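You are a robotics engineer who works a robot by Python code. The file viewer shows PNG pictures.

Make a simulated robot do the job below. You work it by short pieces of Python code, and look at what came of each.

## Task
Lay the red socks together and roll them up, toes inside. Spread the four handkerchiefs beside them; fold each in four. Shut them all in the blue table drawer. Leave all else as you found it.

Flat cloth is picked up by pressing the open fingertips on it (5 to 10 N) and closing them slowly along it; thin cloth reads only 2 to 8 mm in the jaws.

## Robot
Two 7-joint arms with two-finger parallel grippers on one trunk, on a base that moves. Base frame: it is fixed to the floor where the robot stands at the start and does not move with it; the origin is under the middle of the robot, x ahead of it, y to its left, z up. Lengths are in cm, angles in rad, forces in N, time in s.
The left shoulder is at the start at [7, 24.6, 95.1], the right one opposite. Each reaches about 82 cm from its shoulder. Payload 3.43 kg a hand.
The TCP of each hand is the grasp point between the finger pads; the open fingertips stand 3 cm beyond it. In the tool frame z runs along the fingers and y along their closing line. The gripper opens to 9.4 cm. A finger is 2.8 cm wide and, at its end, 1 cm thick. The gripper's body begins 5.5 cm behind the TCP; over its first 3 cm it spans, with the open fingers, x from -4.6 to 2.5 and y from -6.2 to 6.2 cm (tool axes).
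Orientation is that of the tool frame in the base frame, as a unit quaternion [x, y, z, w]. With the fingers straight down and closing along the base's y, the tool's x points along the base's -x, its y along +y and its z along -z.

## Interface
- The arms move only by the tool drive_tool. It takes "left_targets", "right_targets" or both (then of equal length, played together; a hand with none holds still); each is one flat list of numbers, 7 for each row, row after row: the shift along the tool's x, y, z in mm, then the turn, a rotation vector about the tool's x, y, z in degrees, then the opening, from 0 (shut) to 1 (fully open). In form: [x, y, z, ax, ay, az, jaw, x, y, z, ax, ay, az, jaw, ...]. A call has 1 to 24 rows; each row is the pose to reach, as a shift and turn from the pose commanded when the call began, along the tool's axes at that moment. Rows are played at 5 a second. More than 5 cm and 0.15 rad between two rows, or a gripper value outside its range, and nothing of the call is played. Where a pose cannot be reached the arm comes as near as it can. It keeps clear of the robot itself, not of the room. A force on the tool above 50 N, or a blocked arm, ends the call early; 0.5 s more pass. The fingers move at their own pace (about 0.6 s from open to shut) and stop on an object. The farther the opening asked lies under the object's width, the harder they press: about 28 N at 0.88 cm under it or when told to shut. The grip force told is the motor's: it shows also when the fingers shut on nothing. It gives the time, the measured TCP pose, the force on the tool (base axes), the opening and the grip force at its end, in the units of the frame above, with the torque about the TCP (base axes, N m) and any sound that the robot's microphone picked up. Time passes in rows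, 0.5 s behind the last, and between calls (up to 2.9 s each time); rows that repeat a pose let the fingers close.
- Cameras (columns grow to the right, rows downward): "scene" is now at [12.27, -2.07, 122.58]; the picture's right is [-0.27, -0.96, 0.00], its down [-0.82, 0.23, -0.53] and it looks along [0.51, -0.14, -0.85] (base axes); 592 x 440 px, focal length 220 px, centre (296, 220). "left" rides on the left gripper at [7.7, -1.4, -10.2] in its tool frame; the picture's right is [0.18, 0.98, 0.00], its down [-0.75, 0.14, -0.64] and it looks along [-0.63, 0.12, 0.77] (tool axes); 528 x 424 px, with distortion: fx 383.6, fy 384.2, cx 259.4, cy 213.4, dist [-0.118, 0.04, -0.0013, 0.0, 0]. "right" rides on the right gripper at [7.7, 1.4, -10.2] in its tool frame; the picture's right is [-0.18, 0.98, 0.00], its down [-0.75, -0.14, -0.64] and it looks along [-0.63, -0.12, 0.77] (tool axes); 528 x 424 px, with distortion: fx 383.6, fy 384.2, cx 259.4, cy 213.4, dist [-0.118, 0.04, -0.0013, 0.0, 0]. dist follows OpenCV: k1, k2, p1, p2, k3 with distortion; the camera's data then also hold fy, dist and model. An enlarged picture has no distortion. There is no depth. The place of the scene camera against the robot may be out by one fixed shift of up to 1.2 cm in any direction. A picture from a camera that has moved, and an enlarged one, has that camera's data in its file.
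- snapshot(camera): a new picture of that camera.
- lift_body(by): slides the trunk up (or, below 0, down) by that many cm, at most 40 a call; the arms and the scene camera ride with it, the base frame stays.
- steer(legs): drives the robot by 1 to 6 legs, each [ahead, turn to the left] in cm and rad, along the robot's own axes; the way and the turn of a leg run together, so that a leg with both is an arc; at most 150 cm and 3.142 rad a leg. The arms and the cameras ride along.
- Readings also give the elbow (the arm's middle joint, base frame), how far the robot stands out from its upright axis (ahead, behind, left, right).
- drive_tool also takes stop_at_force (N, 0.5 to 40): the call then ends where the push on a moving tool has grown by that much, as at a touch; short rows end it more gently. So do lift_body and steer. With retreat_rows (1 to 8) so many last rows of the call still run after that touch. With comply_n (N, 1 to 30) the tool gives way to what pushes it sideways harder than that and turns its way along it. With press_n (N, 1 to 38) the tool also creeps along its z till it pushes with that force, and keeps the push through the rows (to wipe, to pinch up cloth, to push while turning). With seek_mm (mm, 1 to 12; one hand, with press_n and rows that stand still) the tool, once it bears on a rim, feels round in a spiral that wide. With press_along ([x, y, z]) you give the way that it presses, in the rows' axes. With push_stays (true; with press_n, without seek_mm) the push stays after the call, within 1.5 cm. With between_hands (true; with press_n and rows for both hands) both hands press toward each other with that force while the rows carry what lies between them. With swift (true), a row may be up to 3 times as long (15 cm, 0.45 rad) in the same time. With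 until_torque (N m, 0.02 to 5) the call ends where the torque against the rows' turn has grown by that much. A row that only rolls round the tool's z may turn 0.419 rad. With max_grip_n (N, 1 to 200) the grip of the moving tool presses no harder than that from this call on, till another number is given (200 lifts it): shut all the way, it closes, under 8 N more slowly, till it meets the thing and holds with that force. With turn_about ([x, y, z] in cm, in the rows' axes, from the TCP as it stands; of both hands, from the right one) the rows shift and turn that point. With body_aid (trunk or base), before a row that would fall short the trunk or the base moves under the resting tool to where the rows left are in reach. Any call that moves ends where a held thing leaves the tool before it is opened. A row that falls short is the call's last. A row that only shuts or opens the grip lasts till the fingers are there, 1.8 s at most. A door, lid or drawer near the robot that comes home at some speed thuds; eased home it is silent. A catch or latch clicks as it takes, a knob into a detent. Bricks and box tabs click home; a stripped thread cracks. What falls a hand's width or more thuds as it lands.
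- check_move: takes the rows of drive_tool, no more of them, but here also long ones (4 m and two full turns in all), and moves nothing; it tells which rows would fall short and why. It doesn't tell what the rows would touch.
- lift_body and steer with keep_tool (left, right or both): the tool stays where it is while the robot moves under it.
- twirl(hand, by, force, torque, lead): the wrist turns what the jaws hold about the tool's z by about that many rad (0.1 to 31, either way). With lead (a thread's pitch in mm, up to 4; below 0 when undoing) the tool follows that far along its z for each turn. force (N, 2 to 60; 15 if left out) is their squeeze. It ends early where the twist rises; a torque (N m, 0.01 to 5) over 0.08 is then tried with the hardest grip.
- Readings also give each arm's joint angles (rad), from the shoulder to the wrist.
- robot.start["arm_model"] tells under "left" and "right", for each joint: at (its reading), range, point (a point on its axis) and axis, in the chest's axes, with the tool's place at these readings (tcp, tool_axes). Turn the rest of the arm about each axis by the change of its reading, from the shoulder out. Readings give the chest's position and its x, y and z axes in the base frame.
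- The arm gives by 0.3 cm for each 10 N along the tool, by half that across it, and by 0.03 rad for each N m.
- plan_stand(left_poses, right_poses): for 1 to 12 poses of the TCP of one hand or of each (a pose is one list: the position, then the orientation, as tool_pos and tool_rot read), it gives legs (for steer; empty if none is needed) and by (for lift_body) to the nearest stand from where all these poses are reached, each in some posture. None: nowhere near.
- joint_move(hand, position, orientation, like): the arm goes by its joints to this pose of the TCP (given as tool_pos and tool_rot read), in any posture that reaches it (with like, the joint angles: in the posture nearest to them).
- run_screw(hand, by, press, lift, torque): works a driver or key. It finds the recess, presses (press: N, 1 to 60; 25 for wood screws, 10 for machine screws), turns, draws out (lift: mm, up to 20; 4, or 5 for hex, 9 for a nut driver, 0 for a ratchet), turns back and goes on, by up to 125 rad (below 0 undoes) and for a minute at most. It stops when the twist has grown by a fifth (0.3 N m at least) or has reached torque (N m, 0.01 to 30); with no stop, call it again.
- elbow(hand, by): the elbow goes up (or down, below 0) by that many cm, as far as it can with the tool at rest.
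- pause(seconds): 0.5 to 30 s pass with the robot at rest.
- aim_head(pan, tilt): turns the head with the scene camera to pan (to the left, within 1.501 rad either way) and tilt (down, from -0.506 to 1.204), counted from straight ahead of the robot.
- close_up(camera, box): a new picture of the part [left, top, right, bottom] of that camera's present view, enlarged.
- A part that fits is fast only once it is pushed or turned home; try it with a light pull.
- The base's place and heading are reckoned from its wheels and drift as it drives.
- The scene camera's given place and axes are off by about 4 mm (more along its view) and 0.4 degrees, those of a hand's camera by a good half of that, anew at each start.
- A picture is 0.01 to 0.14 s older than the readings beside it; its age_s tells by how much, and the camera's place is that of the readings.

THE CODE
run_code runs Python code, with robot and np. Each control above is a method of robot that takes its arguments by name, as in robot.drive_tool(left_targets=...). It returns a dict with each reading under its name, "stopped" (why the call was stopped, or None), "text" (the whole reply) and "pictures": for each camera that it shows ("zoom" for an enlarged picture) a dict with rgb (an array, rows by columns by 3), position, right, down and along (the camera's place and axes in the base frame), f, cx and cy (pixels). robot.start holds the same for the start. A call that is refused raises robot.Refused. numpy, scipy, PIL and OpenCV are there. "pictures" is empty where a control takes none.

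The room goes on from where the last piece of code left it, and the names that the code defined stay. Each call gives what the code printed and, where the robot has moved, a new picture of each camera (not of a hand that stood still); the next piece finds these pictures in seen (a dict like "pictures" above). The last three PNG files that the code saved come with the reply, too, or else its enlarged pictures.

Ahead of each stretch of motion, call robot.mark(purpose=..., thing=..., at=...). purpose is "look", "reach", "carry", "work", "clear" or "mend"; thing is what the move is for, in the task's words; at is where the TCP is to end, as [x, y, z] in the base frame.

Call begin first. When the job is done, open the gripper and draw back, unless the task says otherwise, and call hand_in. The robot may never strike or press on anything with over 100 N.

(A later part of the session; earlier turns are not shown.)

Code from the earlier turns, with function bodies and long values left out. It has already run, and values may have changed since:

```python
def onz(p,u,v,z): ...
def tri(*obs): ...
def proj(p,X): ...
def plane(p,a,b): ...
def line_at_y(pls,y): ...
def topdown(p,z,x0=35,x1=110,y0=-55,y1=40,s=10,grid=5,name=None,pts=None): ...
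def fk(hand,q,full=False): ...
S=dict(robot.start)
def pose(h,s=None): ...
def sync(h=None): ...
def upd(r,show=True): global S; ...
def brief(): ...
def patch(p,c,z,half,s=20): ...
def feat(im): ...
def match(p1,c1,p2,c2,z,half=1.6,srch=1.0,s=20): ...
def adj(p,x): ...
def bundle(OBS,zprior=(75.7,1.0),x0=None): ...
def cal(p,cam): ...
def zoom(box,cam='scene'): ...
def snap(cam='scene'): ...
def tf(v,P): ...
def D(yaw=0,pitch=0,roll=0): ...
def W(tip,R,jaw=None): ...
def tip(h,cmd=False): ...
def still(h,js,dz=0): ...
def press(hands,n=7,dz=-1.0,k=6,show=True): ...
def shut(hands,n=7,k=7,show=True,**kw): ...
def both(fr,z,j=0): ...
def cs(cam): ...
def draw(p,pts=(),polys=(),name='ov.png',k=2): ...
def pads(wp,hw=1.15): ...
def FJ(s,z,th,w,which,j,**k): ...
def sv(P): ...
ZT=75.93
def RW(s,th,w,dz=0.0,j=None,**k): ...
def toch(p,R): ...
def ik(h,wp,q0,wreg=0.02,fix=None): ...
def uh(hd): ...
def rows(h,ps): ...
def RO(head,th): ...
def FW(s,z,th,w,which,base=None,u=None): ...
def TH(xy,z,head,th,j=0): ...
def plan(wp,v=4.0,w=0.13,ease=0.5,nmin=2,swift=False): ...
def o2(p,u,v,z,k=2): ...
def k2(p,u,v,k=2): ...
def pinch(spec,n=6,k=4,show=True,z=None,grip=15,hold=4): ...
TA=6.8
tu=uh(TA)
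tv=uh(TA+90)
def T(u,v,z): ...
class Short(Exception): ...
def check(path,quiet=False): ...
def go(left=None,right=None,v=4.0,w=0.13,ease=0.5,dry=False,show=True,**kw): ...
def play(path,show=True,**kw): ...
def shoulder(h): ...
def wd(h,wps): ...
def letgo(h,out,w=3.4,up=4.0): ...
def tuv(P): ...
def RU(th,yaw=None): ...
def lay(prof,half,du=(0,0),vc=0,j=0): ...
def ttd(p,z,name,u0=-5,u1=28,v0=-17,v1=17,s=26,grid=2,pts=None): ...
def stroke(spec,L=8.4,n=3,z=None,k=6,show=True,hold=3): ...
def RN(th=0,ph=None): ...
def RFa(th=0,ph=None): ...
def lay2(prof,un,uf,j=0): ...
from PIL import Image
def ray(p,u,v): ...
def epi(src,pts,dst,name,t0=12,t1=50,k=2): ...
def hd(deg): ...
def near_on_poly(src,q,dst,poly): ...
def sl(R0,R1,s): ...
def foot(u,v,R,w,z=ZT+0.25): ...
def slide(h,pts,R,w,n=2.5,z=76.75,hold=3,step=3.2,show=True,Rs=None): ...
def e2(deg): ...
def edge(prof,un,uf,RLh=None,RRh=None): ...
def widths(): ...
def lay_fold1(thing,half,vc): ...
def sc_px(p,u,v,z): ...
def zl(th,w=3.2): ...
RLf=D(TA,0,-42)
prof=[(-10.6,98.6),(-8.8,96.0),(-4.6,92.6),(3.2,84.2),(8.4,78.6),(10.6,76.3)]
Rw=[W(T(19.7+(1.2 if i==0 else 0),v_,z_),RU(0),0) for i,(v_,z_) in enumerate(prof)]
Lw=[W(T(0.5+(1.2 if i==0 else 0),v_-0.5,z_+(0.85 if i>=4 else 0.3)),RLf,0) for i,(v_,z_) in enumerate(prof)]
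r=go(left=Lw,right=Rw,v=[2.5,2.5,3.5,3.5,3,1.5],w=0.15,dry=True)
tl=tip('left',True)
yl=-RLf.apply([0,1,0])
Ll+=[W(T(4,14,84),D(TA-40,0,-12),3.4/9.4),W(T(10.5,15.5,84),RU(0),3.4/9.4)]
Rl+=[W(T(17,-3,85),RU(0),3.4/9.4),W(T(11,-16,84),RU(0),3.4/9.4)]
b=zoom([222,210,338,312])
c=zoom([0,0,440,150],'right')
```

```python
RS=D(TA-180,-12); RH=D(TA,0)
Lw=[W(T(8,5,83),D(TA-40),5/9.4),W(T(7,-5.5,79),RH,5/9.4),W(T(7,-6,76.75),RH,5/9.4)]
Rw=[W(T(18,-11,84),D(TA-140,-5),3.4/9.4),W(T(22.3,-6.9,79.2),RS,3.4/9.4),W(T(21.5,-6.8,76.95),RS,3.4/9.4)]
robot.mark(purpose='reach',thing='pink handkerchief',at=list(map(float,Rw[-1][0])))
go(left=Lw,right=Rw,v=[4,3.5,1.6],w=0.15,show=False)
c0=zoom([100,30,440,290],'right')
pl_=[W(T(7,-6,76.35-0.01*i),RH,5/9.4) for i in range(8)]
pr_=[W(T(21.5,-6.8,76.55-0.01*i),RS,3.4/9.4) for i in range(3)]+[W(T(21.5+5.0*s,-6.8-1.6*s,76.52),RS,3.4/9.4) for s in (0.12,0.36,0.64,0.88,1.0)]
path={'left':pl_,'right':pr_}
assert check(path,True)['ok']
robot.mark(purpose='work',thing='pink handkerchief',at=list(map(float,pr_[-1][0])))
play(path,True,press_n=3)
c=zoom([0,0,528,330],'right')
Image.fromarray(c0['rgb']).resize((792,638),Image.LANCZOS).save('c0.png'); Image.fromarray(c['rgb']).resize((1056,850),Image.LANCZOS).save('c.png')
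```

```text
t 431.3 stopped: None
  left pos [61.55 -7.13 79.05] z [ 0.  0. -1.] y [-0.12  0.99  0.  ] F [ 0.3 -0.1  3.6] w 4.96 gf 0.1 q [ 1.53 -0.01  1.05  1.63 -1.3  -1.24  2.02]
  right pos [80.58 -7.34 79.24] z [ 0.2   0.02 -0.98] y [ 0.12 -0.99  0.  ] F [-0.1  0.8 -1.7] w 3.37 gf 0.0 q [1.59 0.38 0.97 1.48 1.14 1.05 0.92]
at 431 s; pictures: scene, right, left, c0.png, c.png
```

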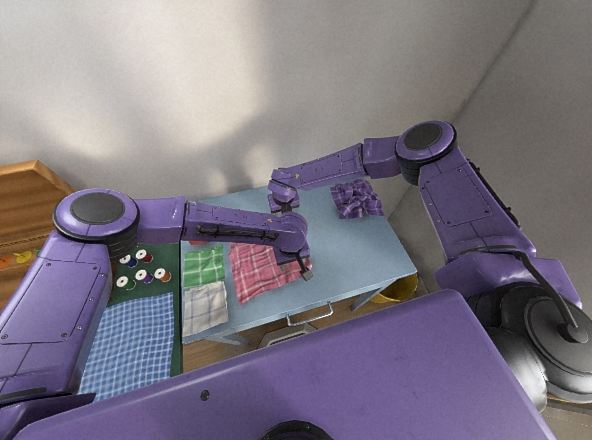

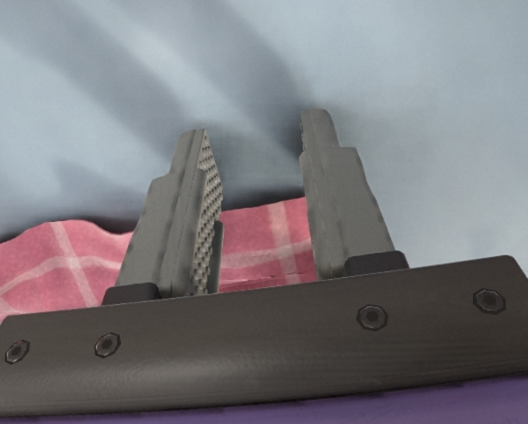

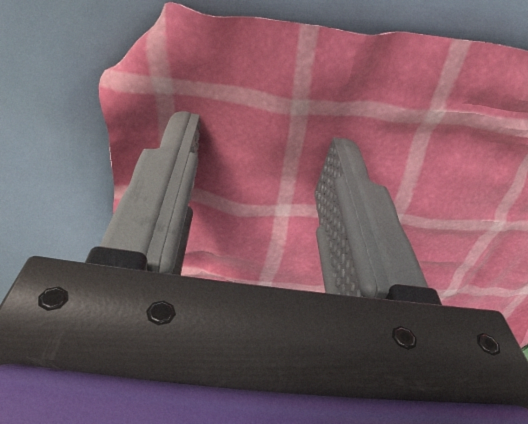

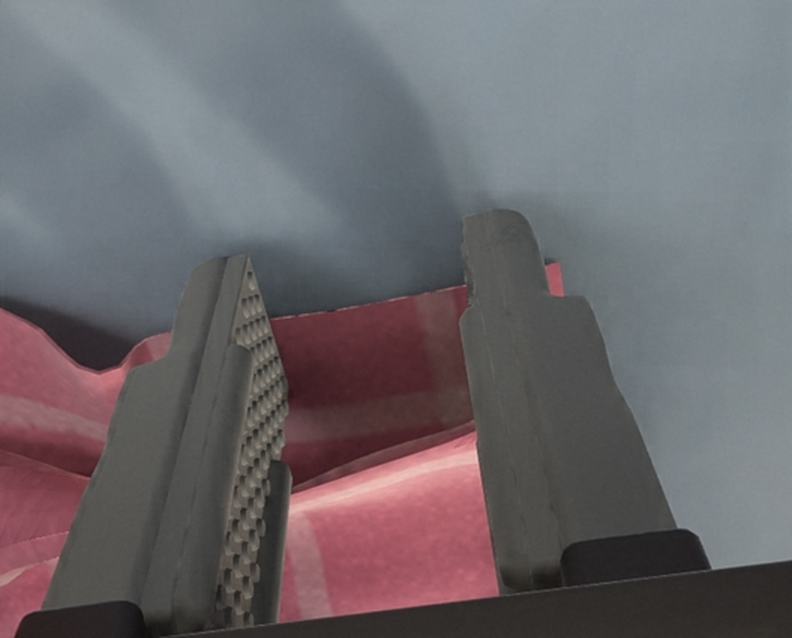

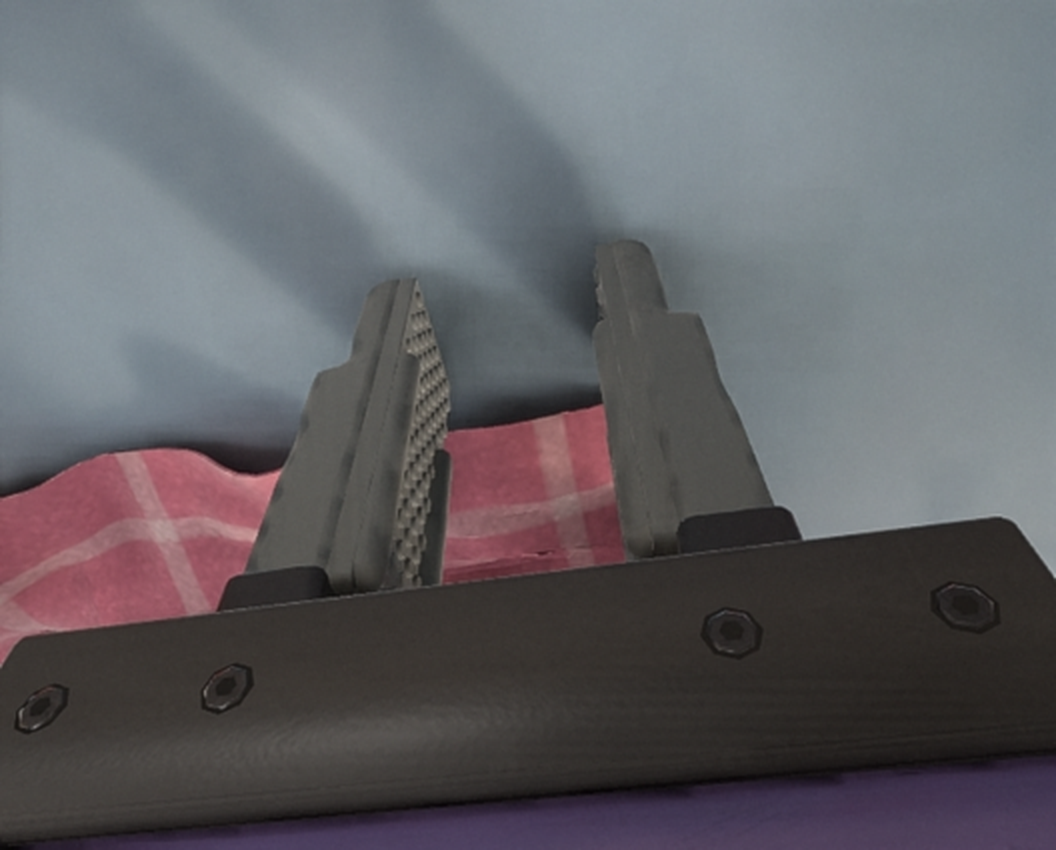

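```python
Lw=[W(T(7,-5.5,80),RH,5/9.4),W(T(9,6,85),D(TA-45),4/9.4),W(T(11.5,16,84),RU(0),3.3/9.4)]
Rw=[W(T(26.3,-9,80),RS,3.4/9.4),W(T(21,-14,84),D(TA-135,-5),3.3/9.4),W(T(14,-16,84),RU(0),3.3/9.4)]
robot.mark(purpose='clear',thing='pink handkerchief',at=list(map(float,Rw[-1][0])))
go(left=Lw,right=Rw,v=[2.5,4,4],w=0.15)
b=zoom([222,205,338,312])
ttd(b,ZT+0.25,'m.png',u0=-3,u1=28,v0=-16,v1=16,s=30);
```

```text
t 434.8 stopped: None
  left pos [63.56 15.23 86.96] z [ 0. -0. -1.] y [0.99 0.12 0.  ] F [ 0.9 -0.4  0. ] w 3.26 gf 0.0 q [ 1.62  0.82  1.18  2.09 -1.3  -1.48  0.15]
  right pos [ 69.84 -16.28  86.95] z [ 0. -0. -1.] y [0.99 0.12 0.  ] F [-0.7  1.4 -0.8] w 3.37 gf 0.0 q [ 1.97  0.72  0.79  2.02  1.32  1.16 -0.73]
at 435 s; pictures: scene, right, left, m.png
```

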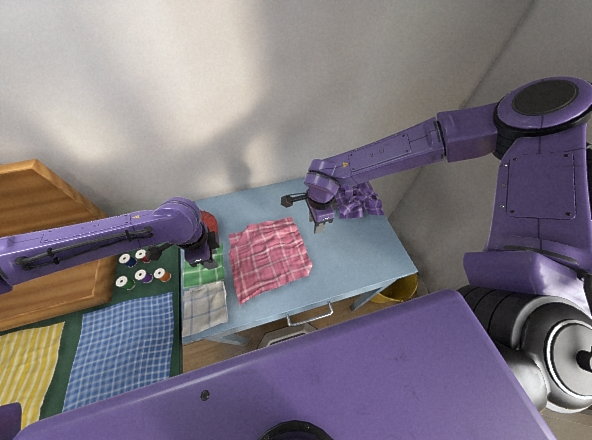

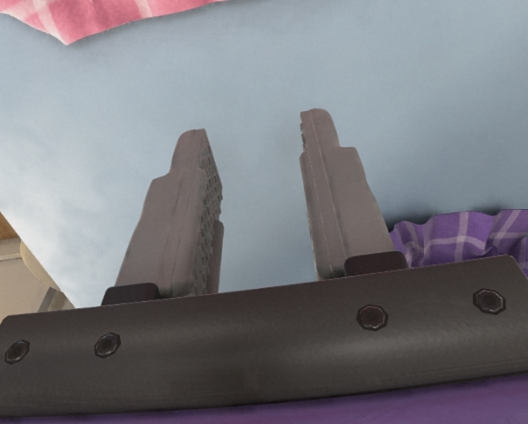

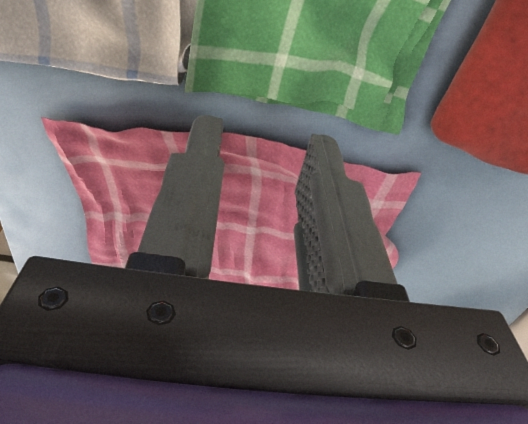

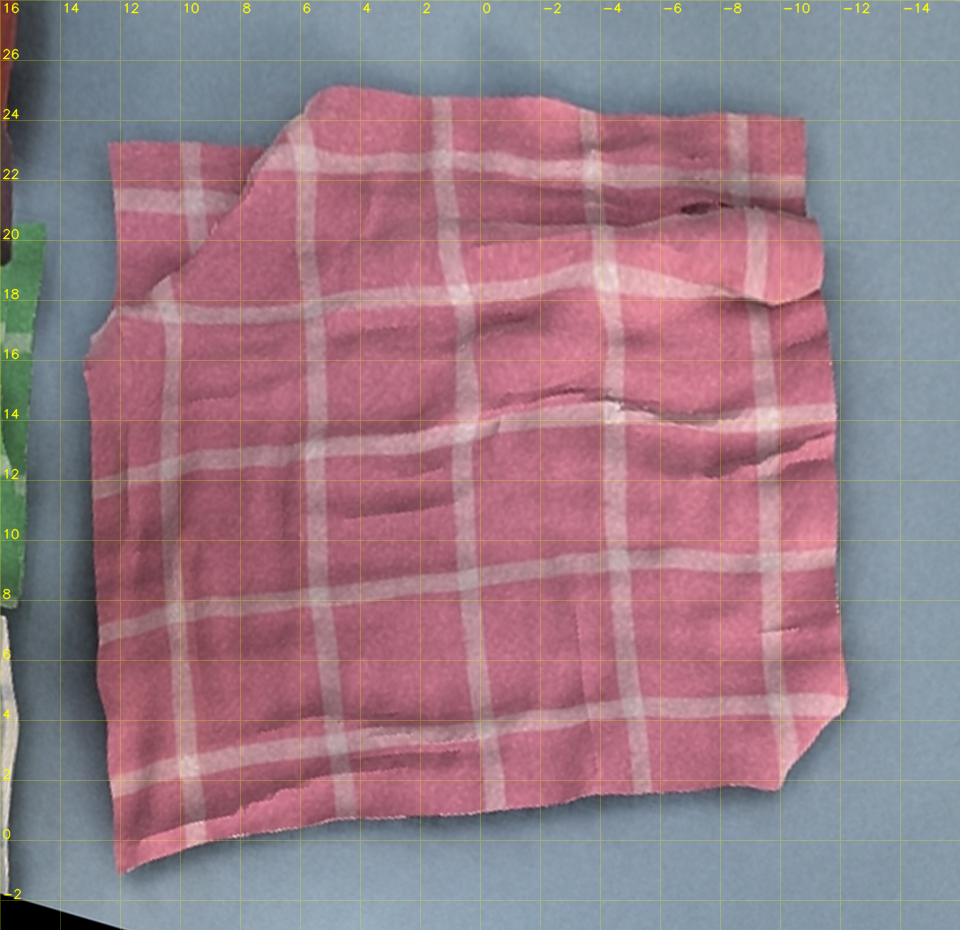

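```python
RP=RU(0,TA-86)
pl=T(12.25,11.5,76.7); pr=T(14.25,-10.5,76.7)
Lw=[W(pl+[0,0,2.5],RP,3.3/9.4),W(pl,RP,3.3/9.4)]
Rw=[W(pr+[0,0,2.5],RP,3.3/9.4),W(pr,RP,3.3/9.4)]
robot.mark(purpose='reach',thing='pink handkerchief',at=list(map(float,Lw[-1][0])))
go(left=Lw,right=Rw,v=[3.5,1.5],w=0.15,show=False)
pinch({'left':(pl,RP,3.3,(0,0)),'right':(pr,RP,3.3,(0,0))},n=9,k=5)
a=zoom([40,40,500,300],'left'); c=zoom([40,20,500,300],'right')
def hmap(p,h,name,du=9,dv=5,s=55):
    u,v=tuv(tip(h))[:2]
    return ttd(p,ZT+0.25,name,u0=round(u)-du,u1=round(u)+du,v0=round(v)-dv,v1=round(v)+dv,s=s,grid=1,pts=[(u,v)])
hmap(a,'left','a.png',s=45); hmap(c,'right','c.png',s=45)
print(tuv(tip('left')),tuv(tip('right')))
```

```text
t 444.3 stopped: None
  left pos [64.78 10.79 79.06] z [ 0. -0. -1.] y [0.98 0.18 0.  ] F [2.  0.3 7.9] w 0.0 gf 6.4 q [ 1.46  0.6   1.13  1.88 -1.46 -1.33  0.24]
  right pos [ 69.34 -10.68  79.04] z [ 0.01  0.   -1.  ] y [0.98 0.19 0.01] F [-2.5 -1.  11.4] w 0.22 gf 14.1 q [ 1.73  0.48  0.83  1.83  1.26  1.03 -0.62]
[12.23 11.41 76.06] [ 14.22 -10.43  76.04]
at 444 s; pictures: scene, right, left, a.png, c.png
```

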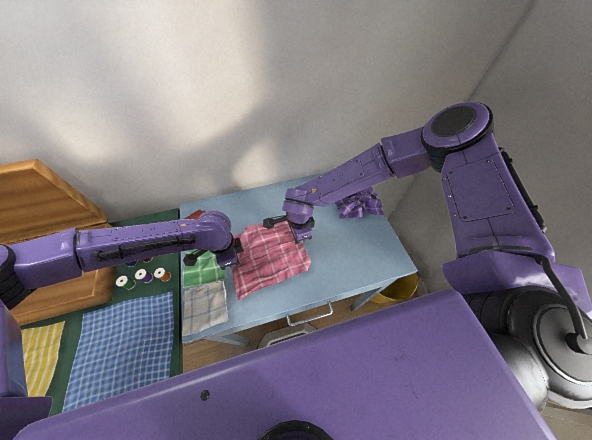

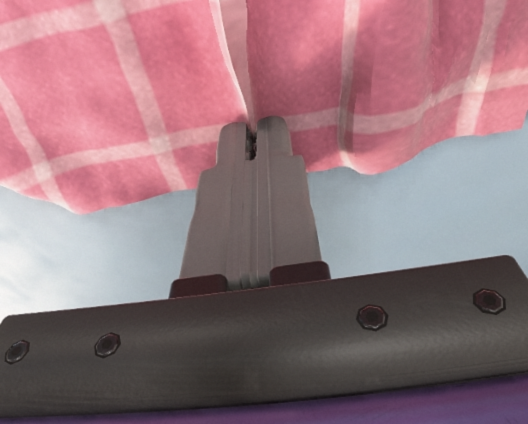

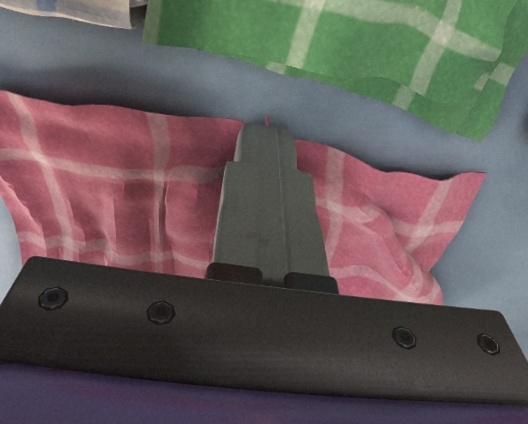

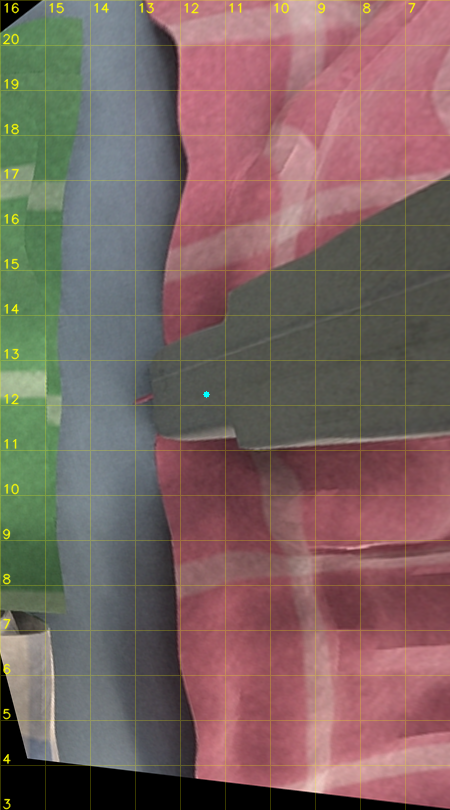

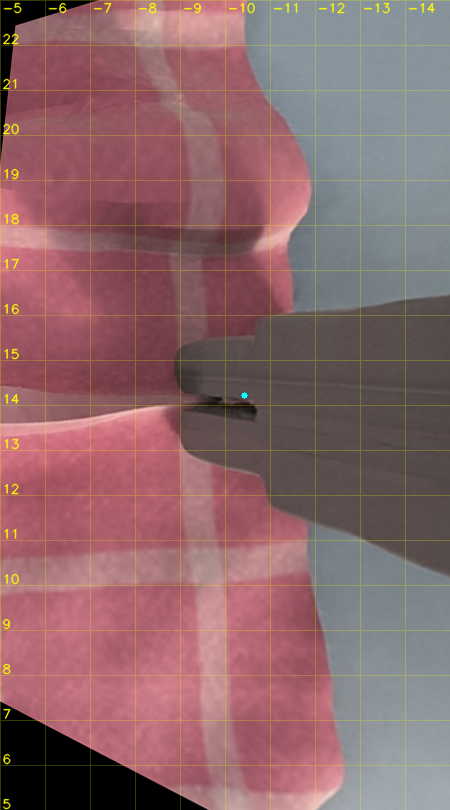

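```python
robot.mark(purpose='work',thing='pink handkerchief',at=list(map(float,T(12.4,11.45,82.3))))
go(left=[W(T(12.4,11.45,79.3),RP,0)],right=[W(T(14.3,-10.45,79.3),RP,0)],v=1.5)
a=zoom([100,40,440,290],'left'); Image.fromarray(a['rgb']).resize((792,638),Image.LANCZOS).save('a.png')
b=zoom([215,205,340,312]); Image.fromarray(b['rgb']).resize((888,660),Image.LANCZOS).save('b.png')
```

```text
t 445.5 stopped: None
  left pos [65.04 10.86 81.95] z [ 0.    0.01 -1.  ] y [0.98 0.18 0.  ] F [ 1.   0.3 -0.3] w 0.0 gf 5.5 q [ 1.54  0.61  1.13  1.93 -1.38 -1.37  0.26]
  right pos [ 69.51 -10.72  81.84] z [ 0. -0. -1.] y [0.98 0.18 0.  ] F [-0.4  1.2 -0.6] w 0.22 gf 14.1 q [ 1.8   0.51  0.84  1.88  1.29  1.08 -0.64]
at 445 s; pictures: scene, right, left, a.png, b.png
```

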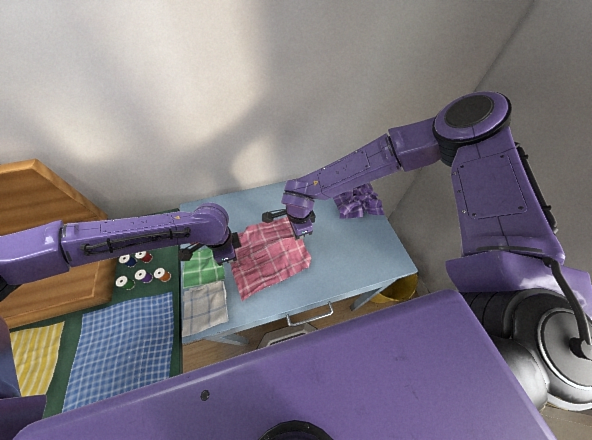

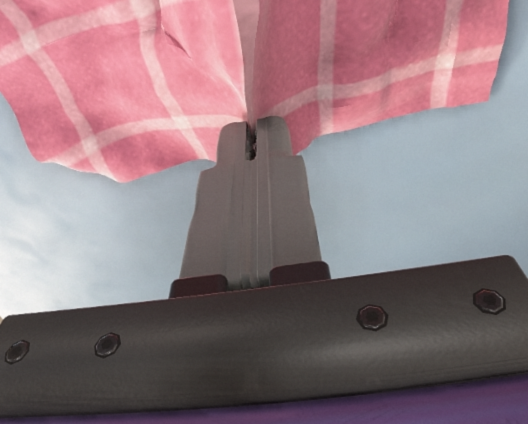

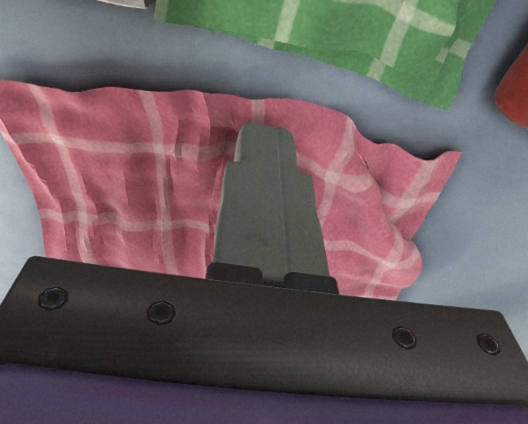

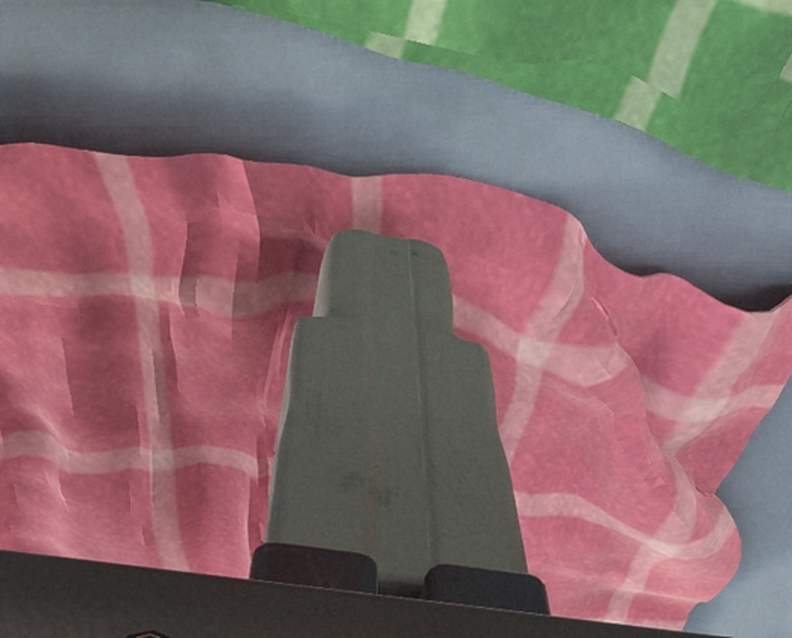

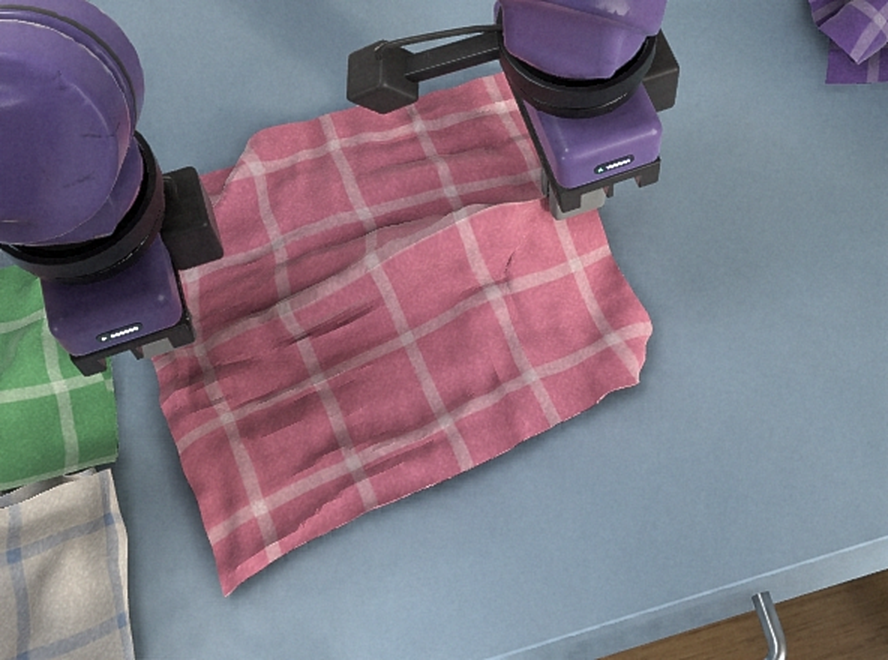

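```python
K=lambda u,v:(u*2/1.5,v*2/1.5)
st=[tuv(o2(a,*K(*q),ZT+0.3))[:2] for q in [(112,153),(366,177),(575,215),(150,288),(530,352)]]
print(np.round(st,2))
um=st[1][0]+0.35; vm=st[1][1]-1.4
pl=T(um,vm,76.7); print(um,vm)
robot.mark(purpose='mend',thing='pink handkerchief',at=list(map(float,pl+[0,0,2.4])))
go(left=[W(pl+[0,0,1.6],RP,3.8/9.4),W(pl,RP,3.8/9.4)],v=[0.6,1.2],show=False)
pinch({'left':(pl,RP,3.8,(0,0))},n=8,k=5)
a=zoom([40,40,500,300],'left'); hmap(a,'left','a.png',s=45); print(tuv(tip('left')))
```

```text
[[ 7.36 11.65]
 [12.15 12.39]
 [16.39 12.67]
 [ 8.32  8.88]
 [16.73  9.34]]
12.500213644924084 10.991042419762088
t 449.9 stopped: None
  left pos [65.18 10.41 79.06] z [-0.    0.01 -1.  ] y [0.98 0.19 0.  ] F [0.3 1.3 8.7] w 0.93 gf 15.7 q [ 1.47  0.56  1.12  1.85 -1.44 -1.33  0.24]
  right pos [ 69.46 -10.74  81.83] z [ 0. -0. -1.] y [0.98 0.18 0.  ] F [-0.2  1.3 -0.8] w 0.22 gf 13.8 q [ 1.79  0.51  0.84  1.88  1.29  1.08 -0.64]
[12.57 11.02 76.06]
at 450 s; pictures: scene, left, a.png
```

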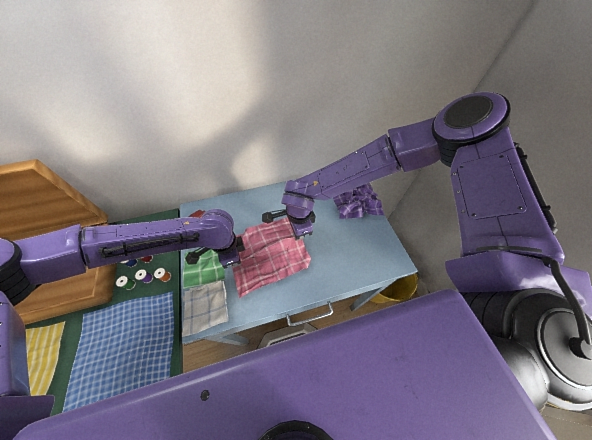

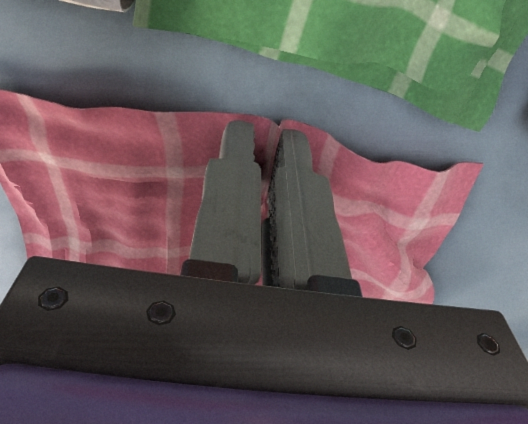

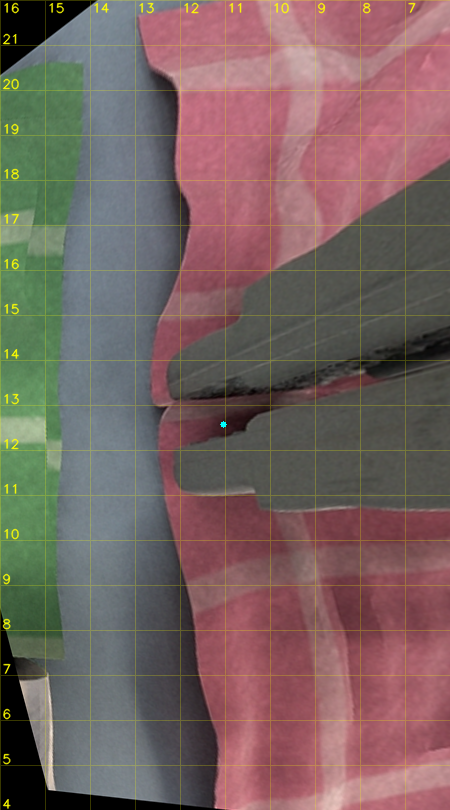

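```python
r=robot.drive_tool(left_targets=[0,0,0,0,0,0,0]*4,max_grip_n=28,press_n=6); upd(r,True); sync('left')
a=zoom([40,40,500,300],'left'); hmap(a,'left','a.png',s=45); print(tuv(tip('left')))
a2=zoom([200,90,340,200],'left'); Image.fromarray(np.clip((a2['rgb']/255.)**0.7*255,0,255).astype(np.uint8)).resize((792,638),Image.LANCZOS).save('a2.png')
```

```text
t 451.0 stopped: None
  left pos [65.22 10.44 79.12] z [-0.  0. -1.] y [0.98 0.19 0.  ] F [0.7 0.9 6.2] w 0.74 gf 25.7 q [ 1.47  0.57  1.12  1.86 -1.44 -1.32  0.24]
  right pos [ 69.48 -10.74  81.83] z [ 0. -0. -1.] y [0.98 0.18 0.  ] F [-0.2  1.2 -0.7] w 0.22 gf 14.0 q [ 1.79  0.51  0.84  1.88  1.29  1.08 -0.64]
[12.61 11.03 76.12]
at 451 s; pictures: scene, a.png, a2.png
```

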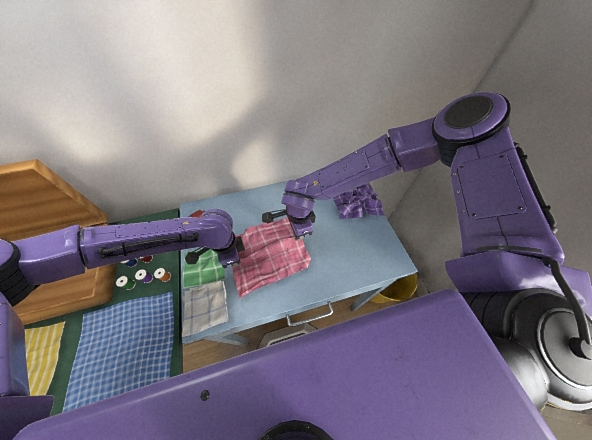

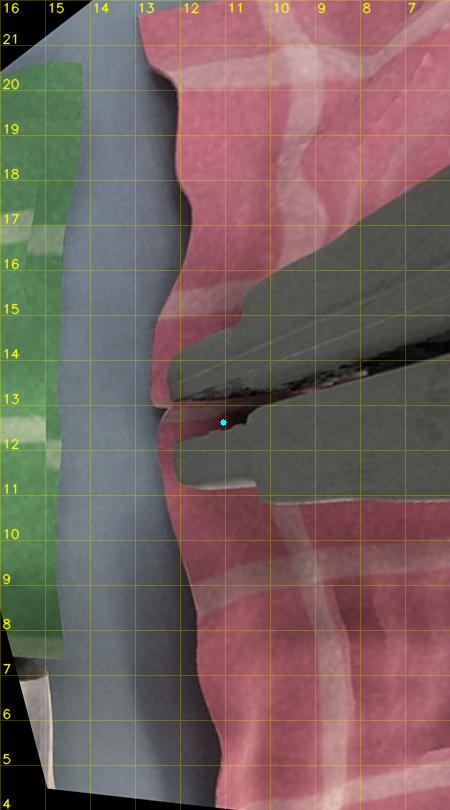

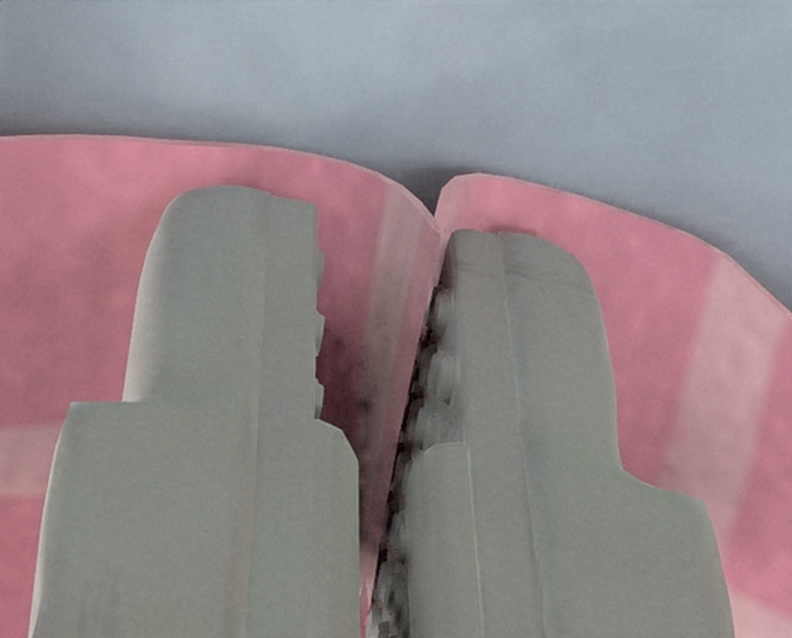

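```python
t0=tip('left')
go(left=[W(np.r_[t0[:2],76.3]-tu*0.2,RP,2.2/9.4),W(np.r_[t0[:2],76.4]-tu*0.5,RP,3.7/9.4),W(np.r_[t0[:2],77.6]-tu*0.7,RP,3.7/9.4)],v=0.7,max_grip_n=15)
a=zoom([0,40,528,300],'left'); 
ttd(a,ZT+0.25,'a.png',u0=-2,u1=25,v0=6,v1=16,s=34,grid=1,pts=[tuv(tip('left'))[:2]]);
b=zoom([222,205,338,312])
ttd(b,ZT+0.25,'m.png',u0=-3,u1=28,v0=-16,v1=16,s=28);
```

```text
t 452.6 stopped: None
  left pos [64.47 10.39 80.38] z [-0.  0. -1.] y [0.98 0.19 0.  ] F [ 1.2  0.4 -0.2] w 3.74 gf 0.1 q [ 1.51  0.59  1.11  1.91 -1.42 -1.34  0.27]
  right pos [ 69.52 -10.74  81.81] z [ 0. -0. -1.] y [0.98 0.18 0.  ] F [-0.3  1.2 -0.6] w 0.22 gf 13.9 q [ 1.79  0.51  0.84  1.88  1.29  1.08 -0.64]
at 453 s; pictures: scene, left, a.png, m.png
```

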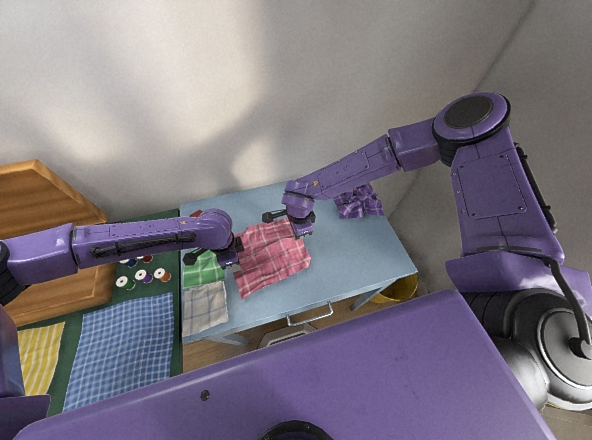

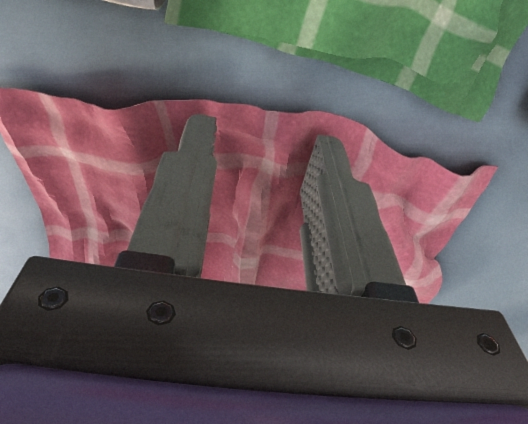

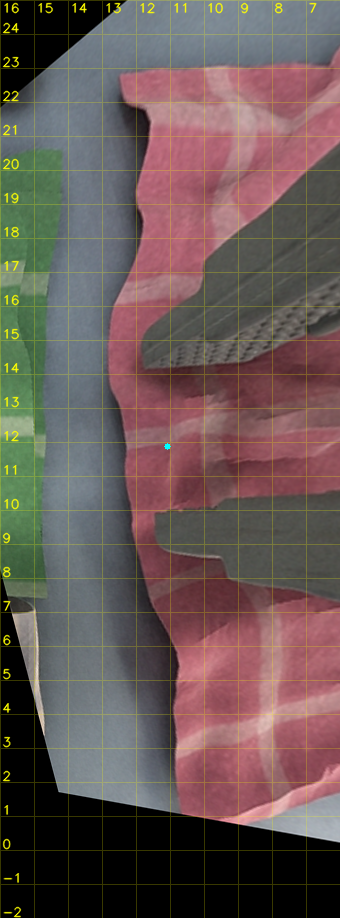

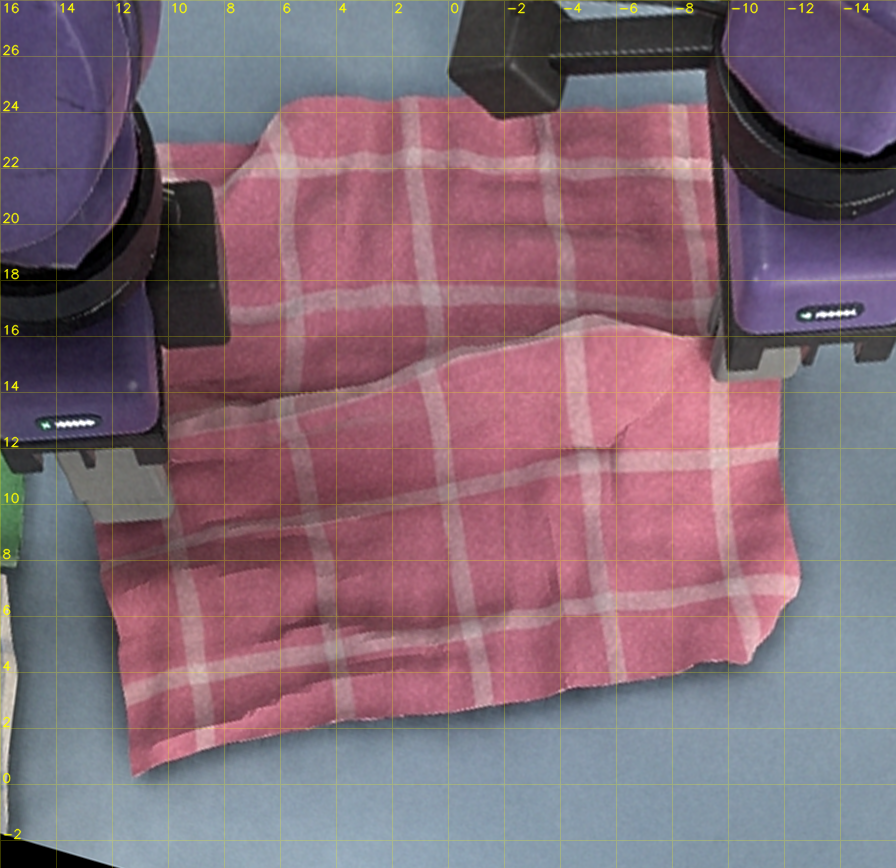

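```python
RP=RU(0,TA-83)
pl=T(12.0,10.95,76.7)
go(left=[W(pl,RP,3.7/9.4)],v=1.0,show=False)
pinch({'left':(pl,RP,3.7,(0,0))},n=8,k=5)
a=zoom([40,40,500,300],'left'); hmap(a,'left','a.png',s=45); print(tuv(tip('left')))
a2=zoom([200,90,340,200],'left'); Image.fromarray(np.clip((a2['rgb']/255.)**0.7*255,0,255).astype(np.uint8)).resize((792,638),Image.LANCZOS).save('a2.png')
```

```text
t 457.1 stopped: None
  left pos [64.63 10.25 79.06] z [ 0.01  0.   -1.  ] y [0.97 0.24 0.01] F [1.9 1.5 7.9] w 0.22 gf 14.8 q [ 1.49  0.56  1.09  1.88 -1.46 -1.3   0.31]
  right pos [ 69.49 -10.74  81.81] z [ 0. -0. -1.] y [0.98 0.18 0.  ] F [-0.5  1.2 -0.7] w 0.22 gf 14.7 q [ 1.79  0.51  0.84  1.88  1.29  1.08 -0.64]
[12.02 10.91 76.06]
at 457 s; pictures: scene, left, a.png, a2.png
```

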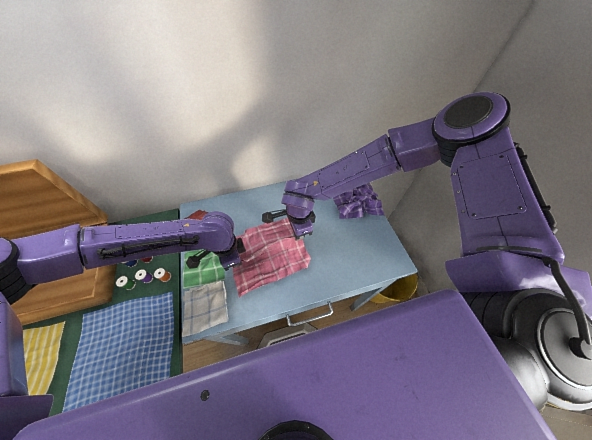

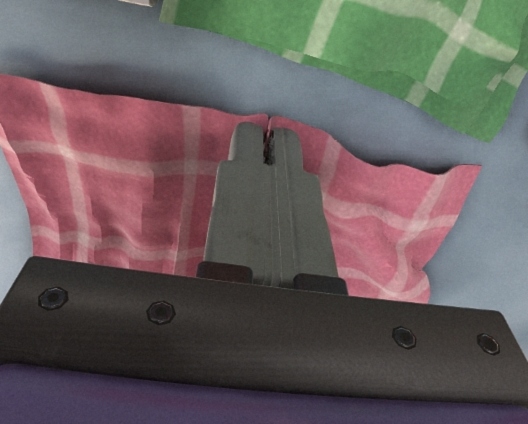

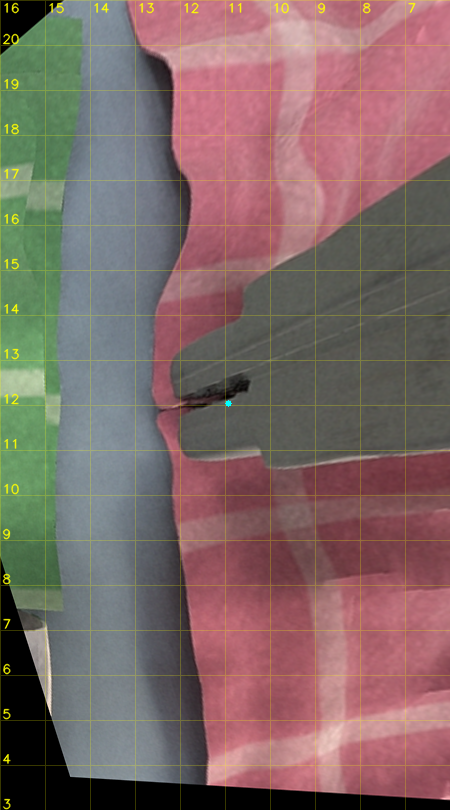

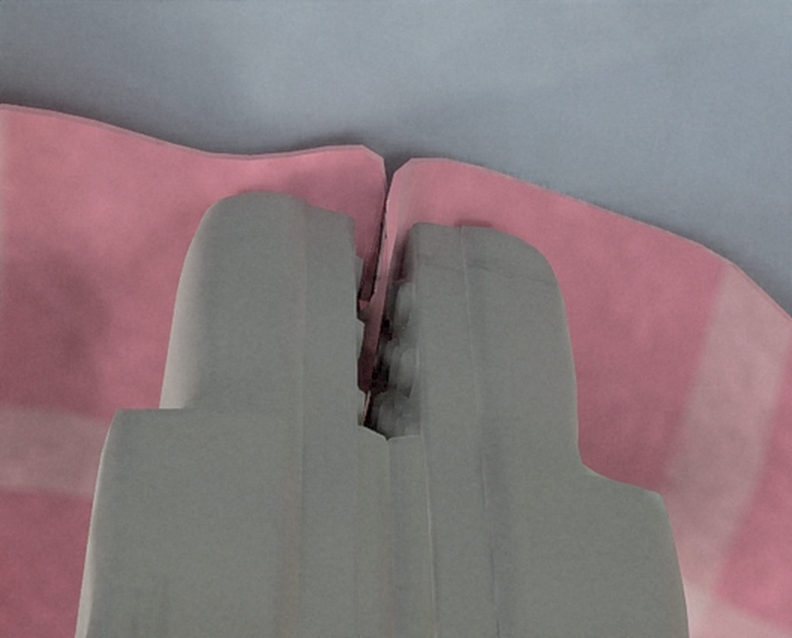

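```python
Lw=[W(T(12.2,10.9,79.5),RP,0),W(T(14.2,10.8,85.5),RU(0,TA-87),0),W(T(18,10.6,89),RU(0),0)]
Rw=[W(T(14.3,-10.5,80.5),RU(0,TA-86),0),W(T(15.2,-10.8,85.5),RU(0,TA-88),0),W(T(18,-11.1,89),RU(0),0)]
robot.mark(purpose='work',thing='pink handkerchief',at=list(map(float,Lw[-1][0])))
go(left=Lw,right=Rw,v=[2,3,3])
a=zoom([190,20,330,150],'left')
Image.fromarray(a['rgb']).resize((792,638),Image.LANCZOS).save('a.png')
b=zoom([225,185,335,275])
Image.fromarray(b['rgb']).resize((1184,880),Image.LANCZOS).save('b.png')
```

```text
t 459.0 stopped: None
  left pos [70.6  10.74 91.67] z [-0.01 -0.01 -1.  ] y [ 0.99  0.12 -0.01] F [1. 0. 0.] w 0.22 gf 15.0 q [ 1.72  0.58  1.23  1.81 -1.06 -1.53  0.08]
  right pos [ 73.32 -11.    91.55] z [ 0.  0. -1.] y [0.99 0.12 0.  ] F [-0.7  1.5 -0.9] w 0.22 gf 14.2 q [ 1.98  0.57  0.92  1.85  1.46  1.28 -0.82]
at 461 s; pictures: scene, right, left, a.png, b.png
```

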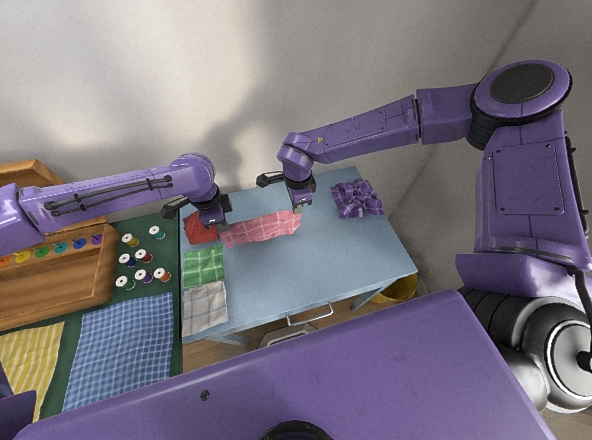

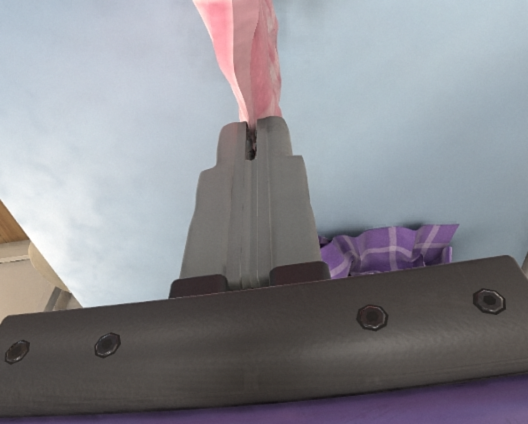

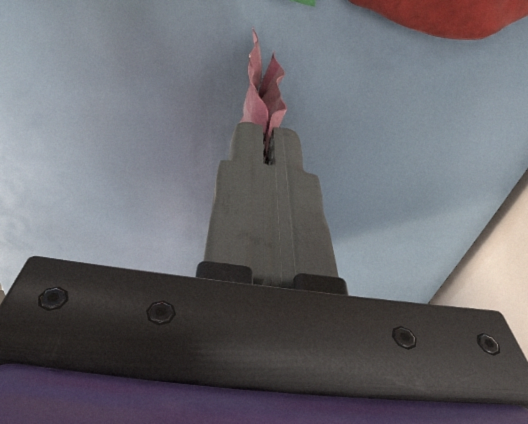

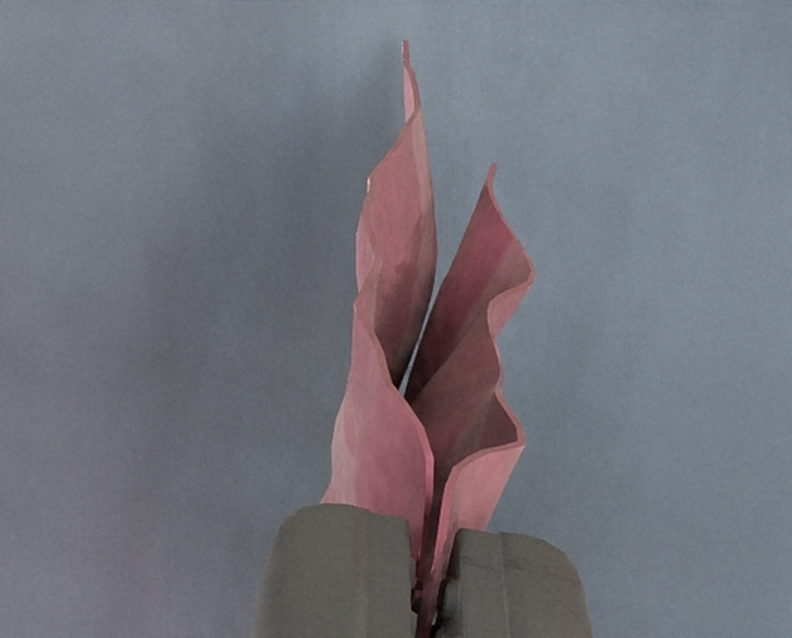

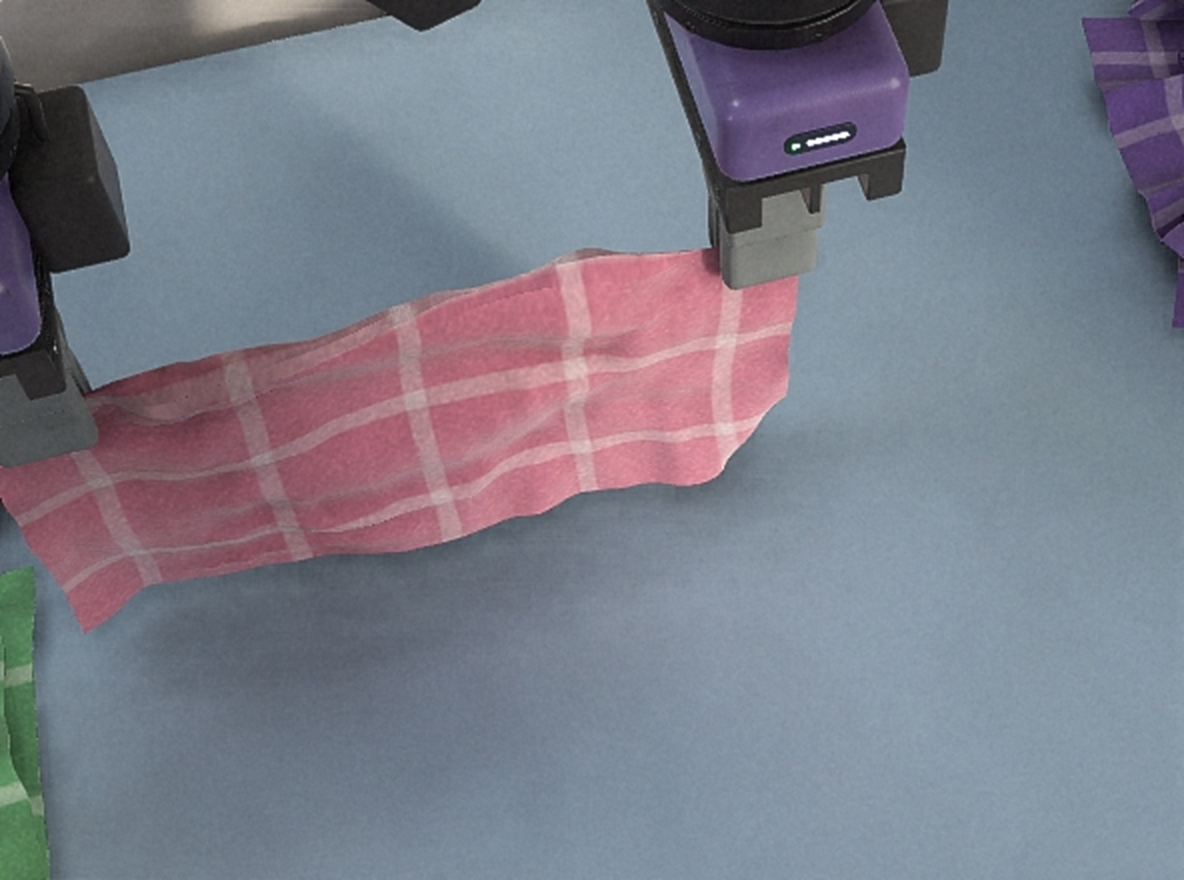

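```python
lay_fold1('pink handkerchief',10.85,-1.3)
b=zoom([228,232,338,312])
ttd(b,ZT+0.5,'m.png',u0=-1,u1=19,v0=-17,v1=14,s=32);
b3=zoom([258,236,298,262])
ttd(b3,ZT+0.3,'m2.png',u0=10,u1=18,v0=-8,v1=5,s=70,grid=1);
```

```text
t 465.8 stopped: None
  left pos [55.58 10.32 89.76] z [-0.01  0.   -1.  ] y [ 0.68  0.73 -0.  ] F [ 1.1  0.5 -0.1] w 3.55 gf 0.0 q [ 1.77  0.73  1.1   2.35 -1.27 -1.46  1.16]
  right pos [ 64.8  -15.91  89.54] z [ 0. -0. -1.] y [ 0.83 -0.55  0.  ] F [-0.4  1.  -1.2] w 3.59 gf 0.1 q [2.   0.82 0.86 2.22 1.21 1.29 0.07]
at 466 s; pictures: scene, right, left, m.png, m2.png
```

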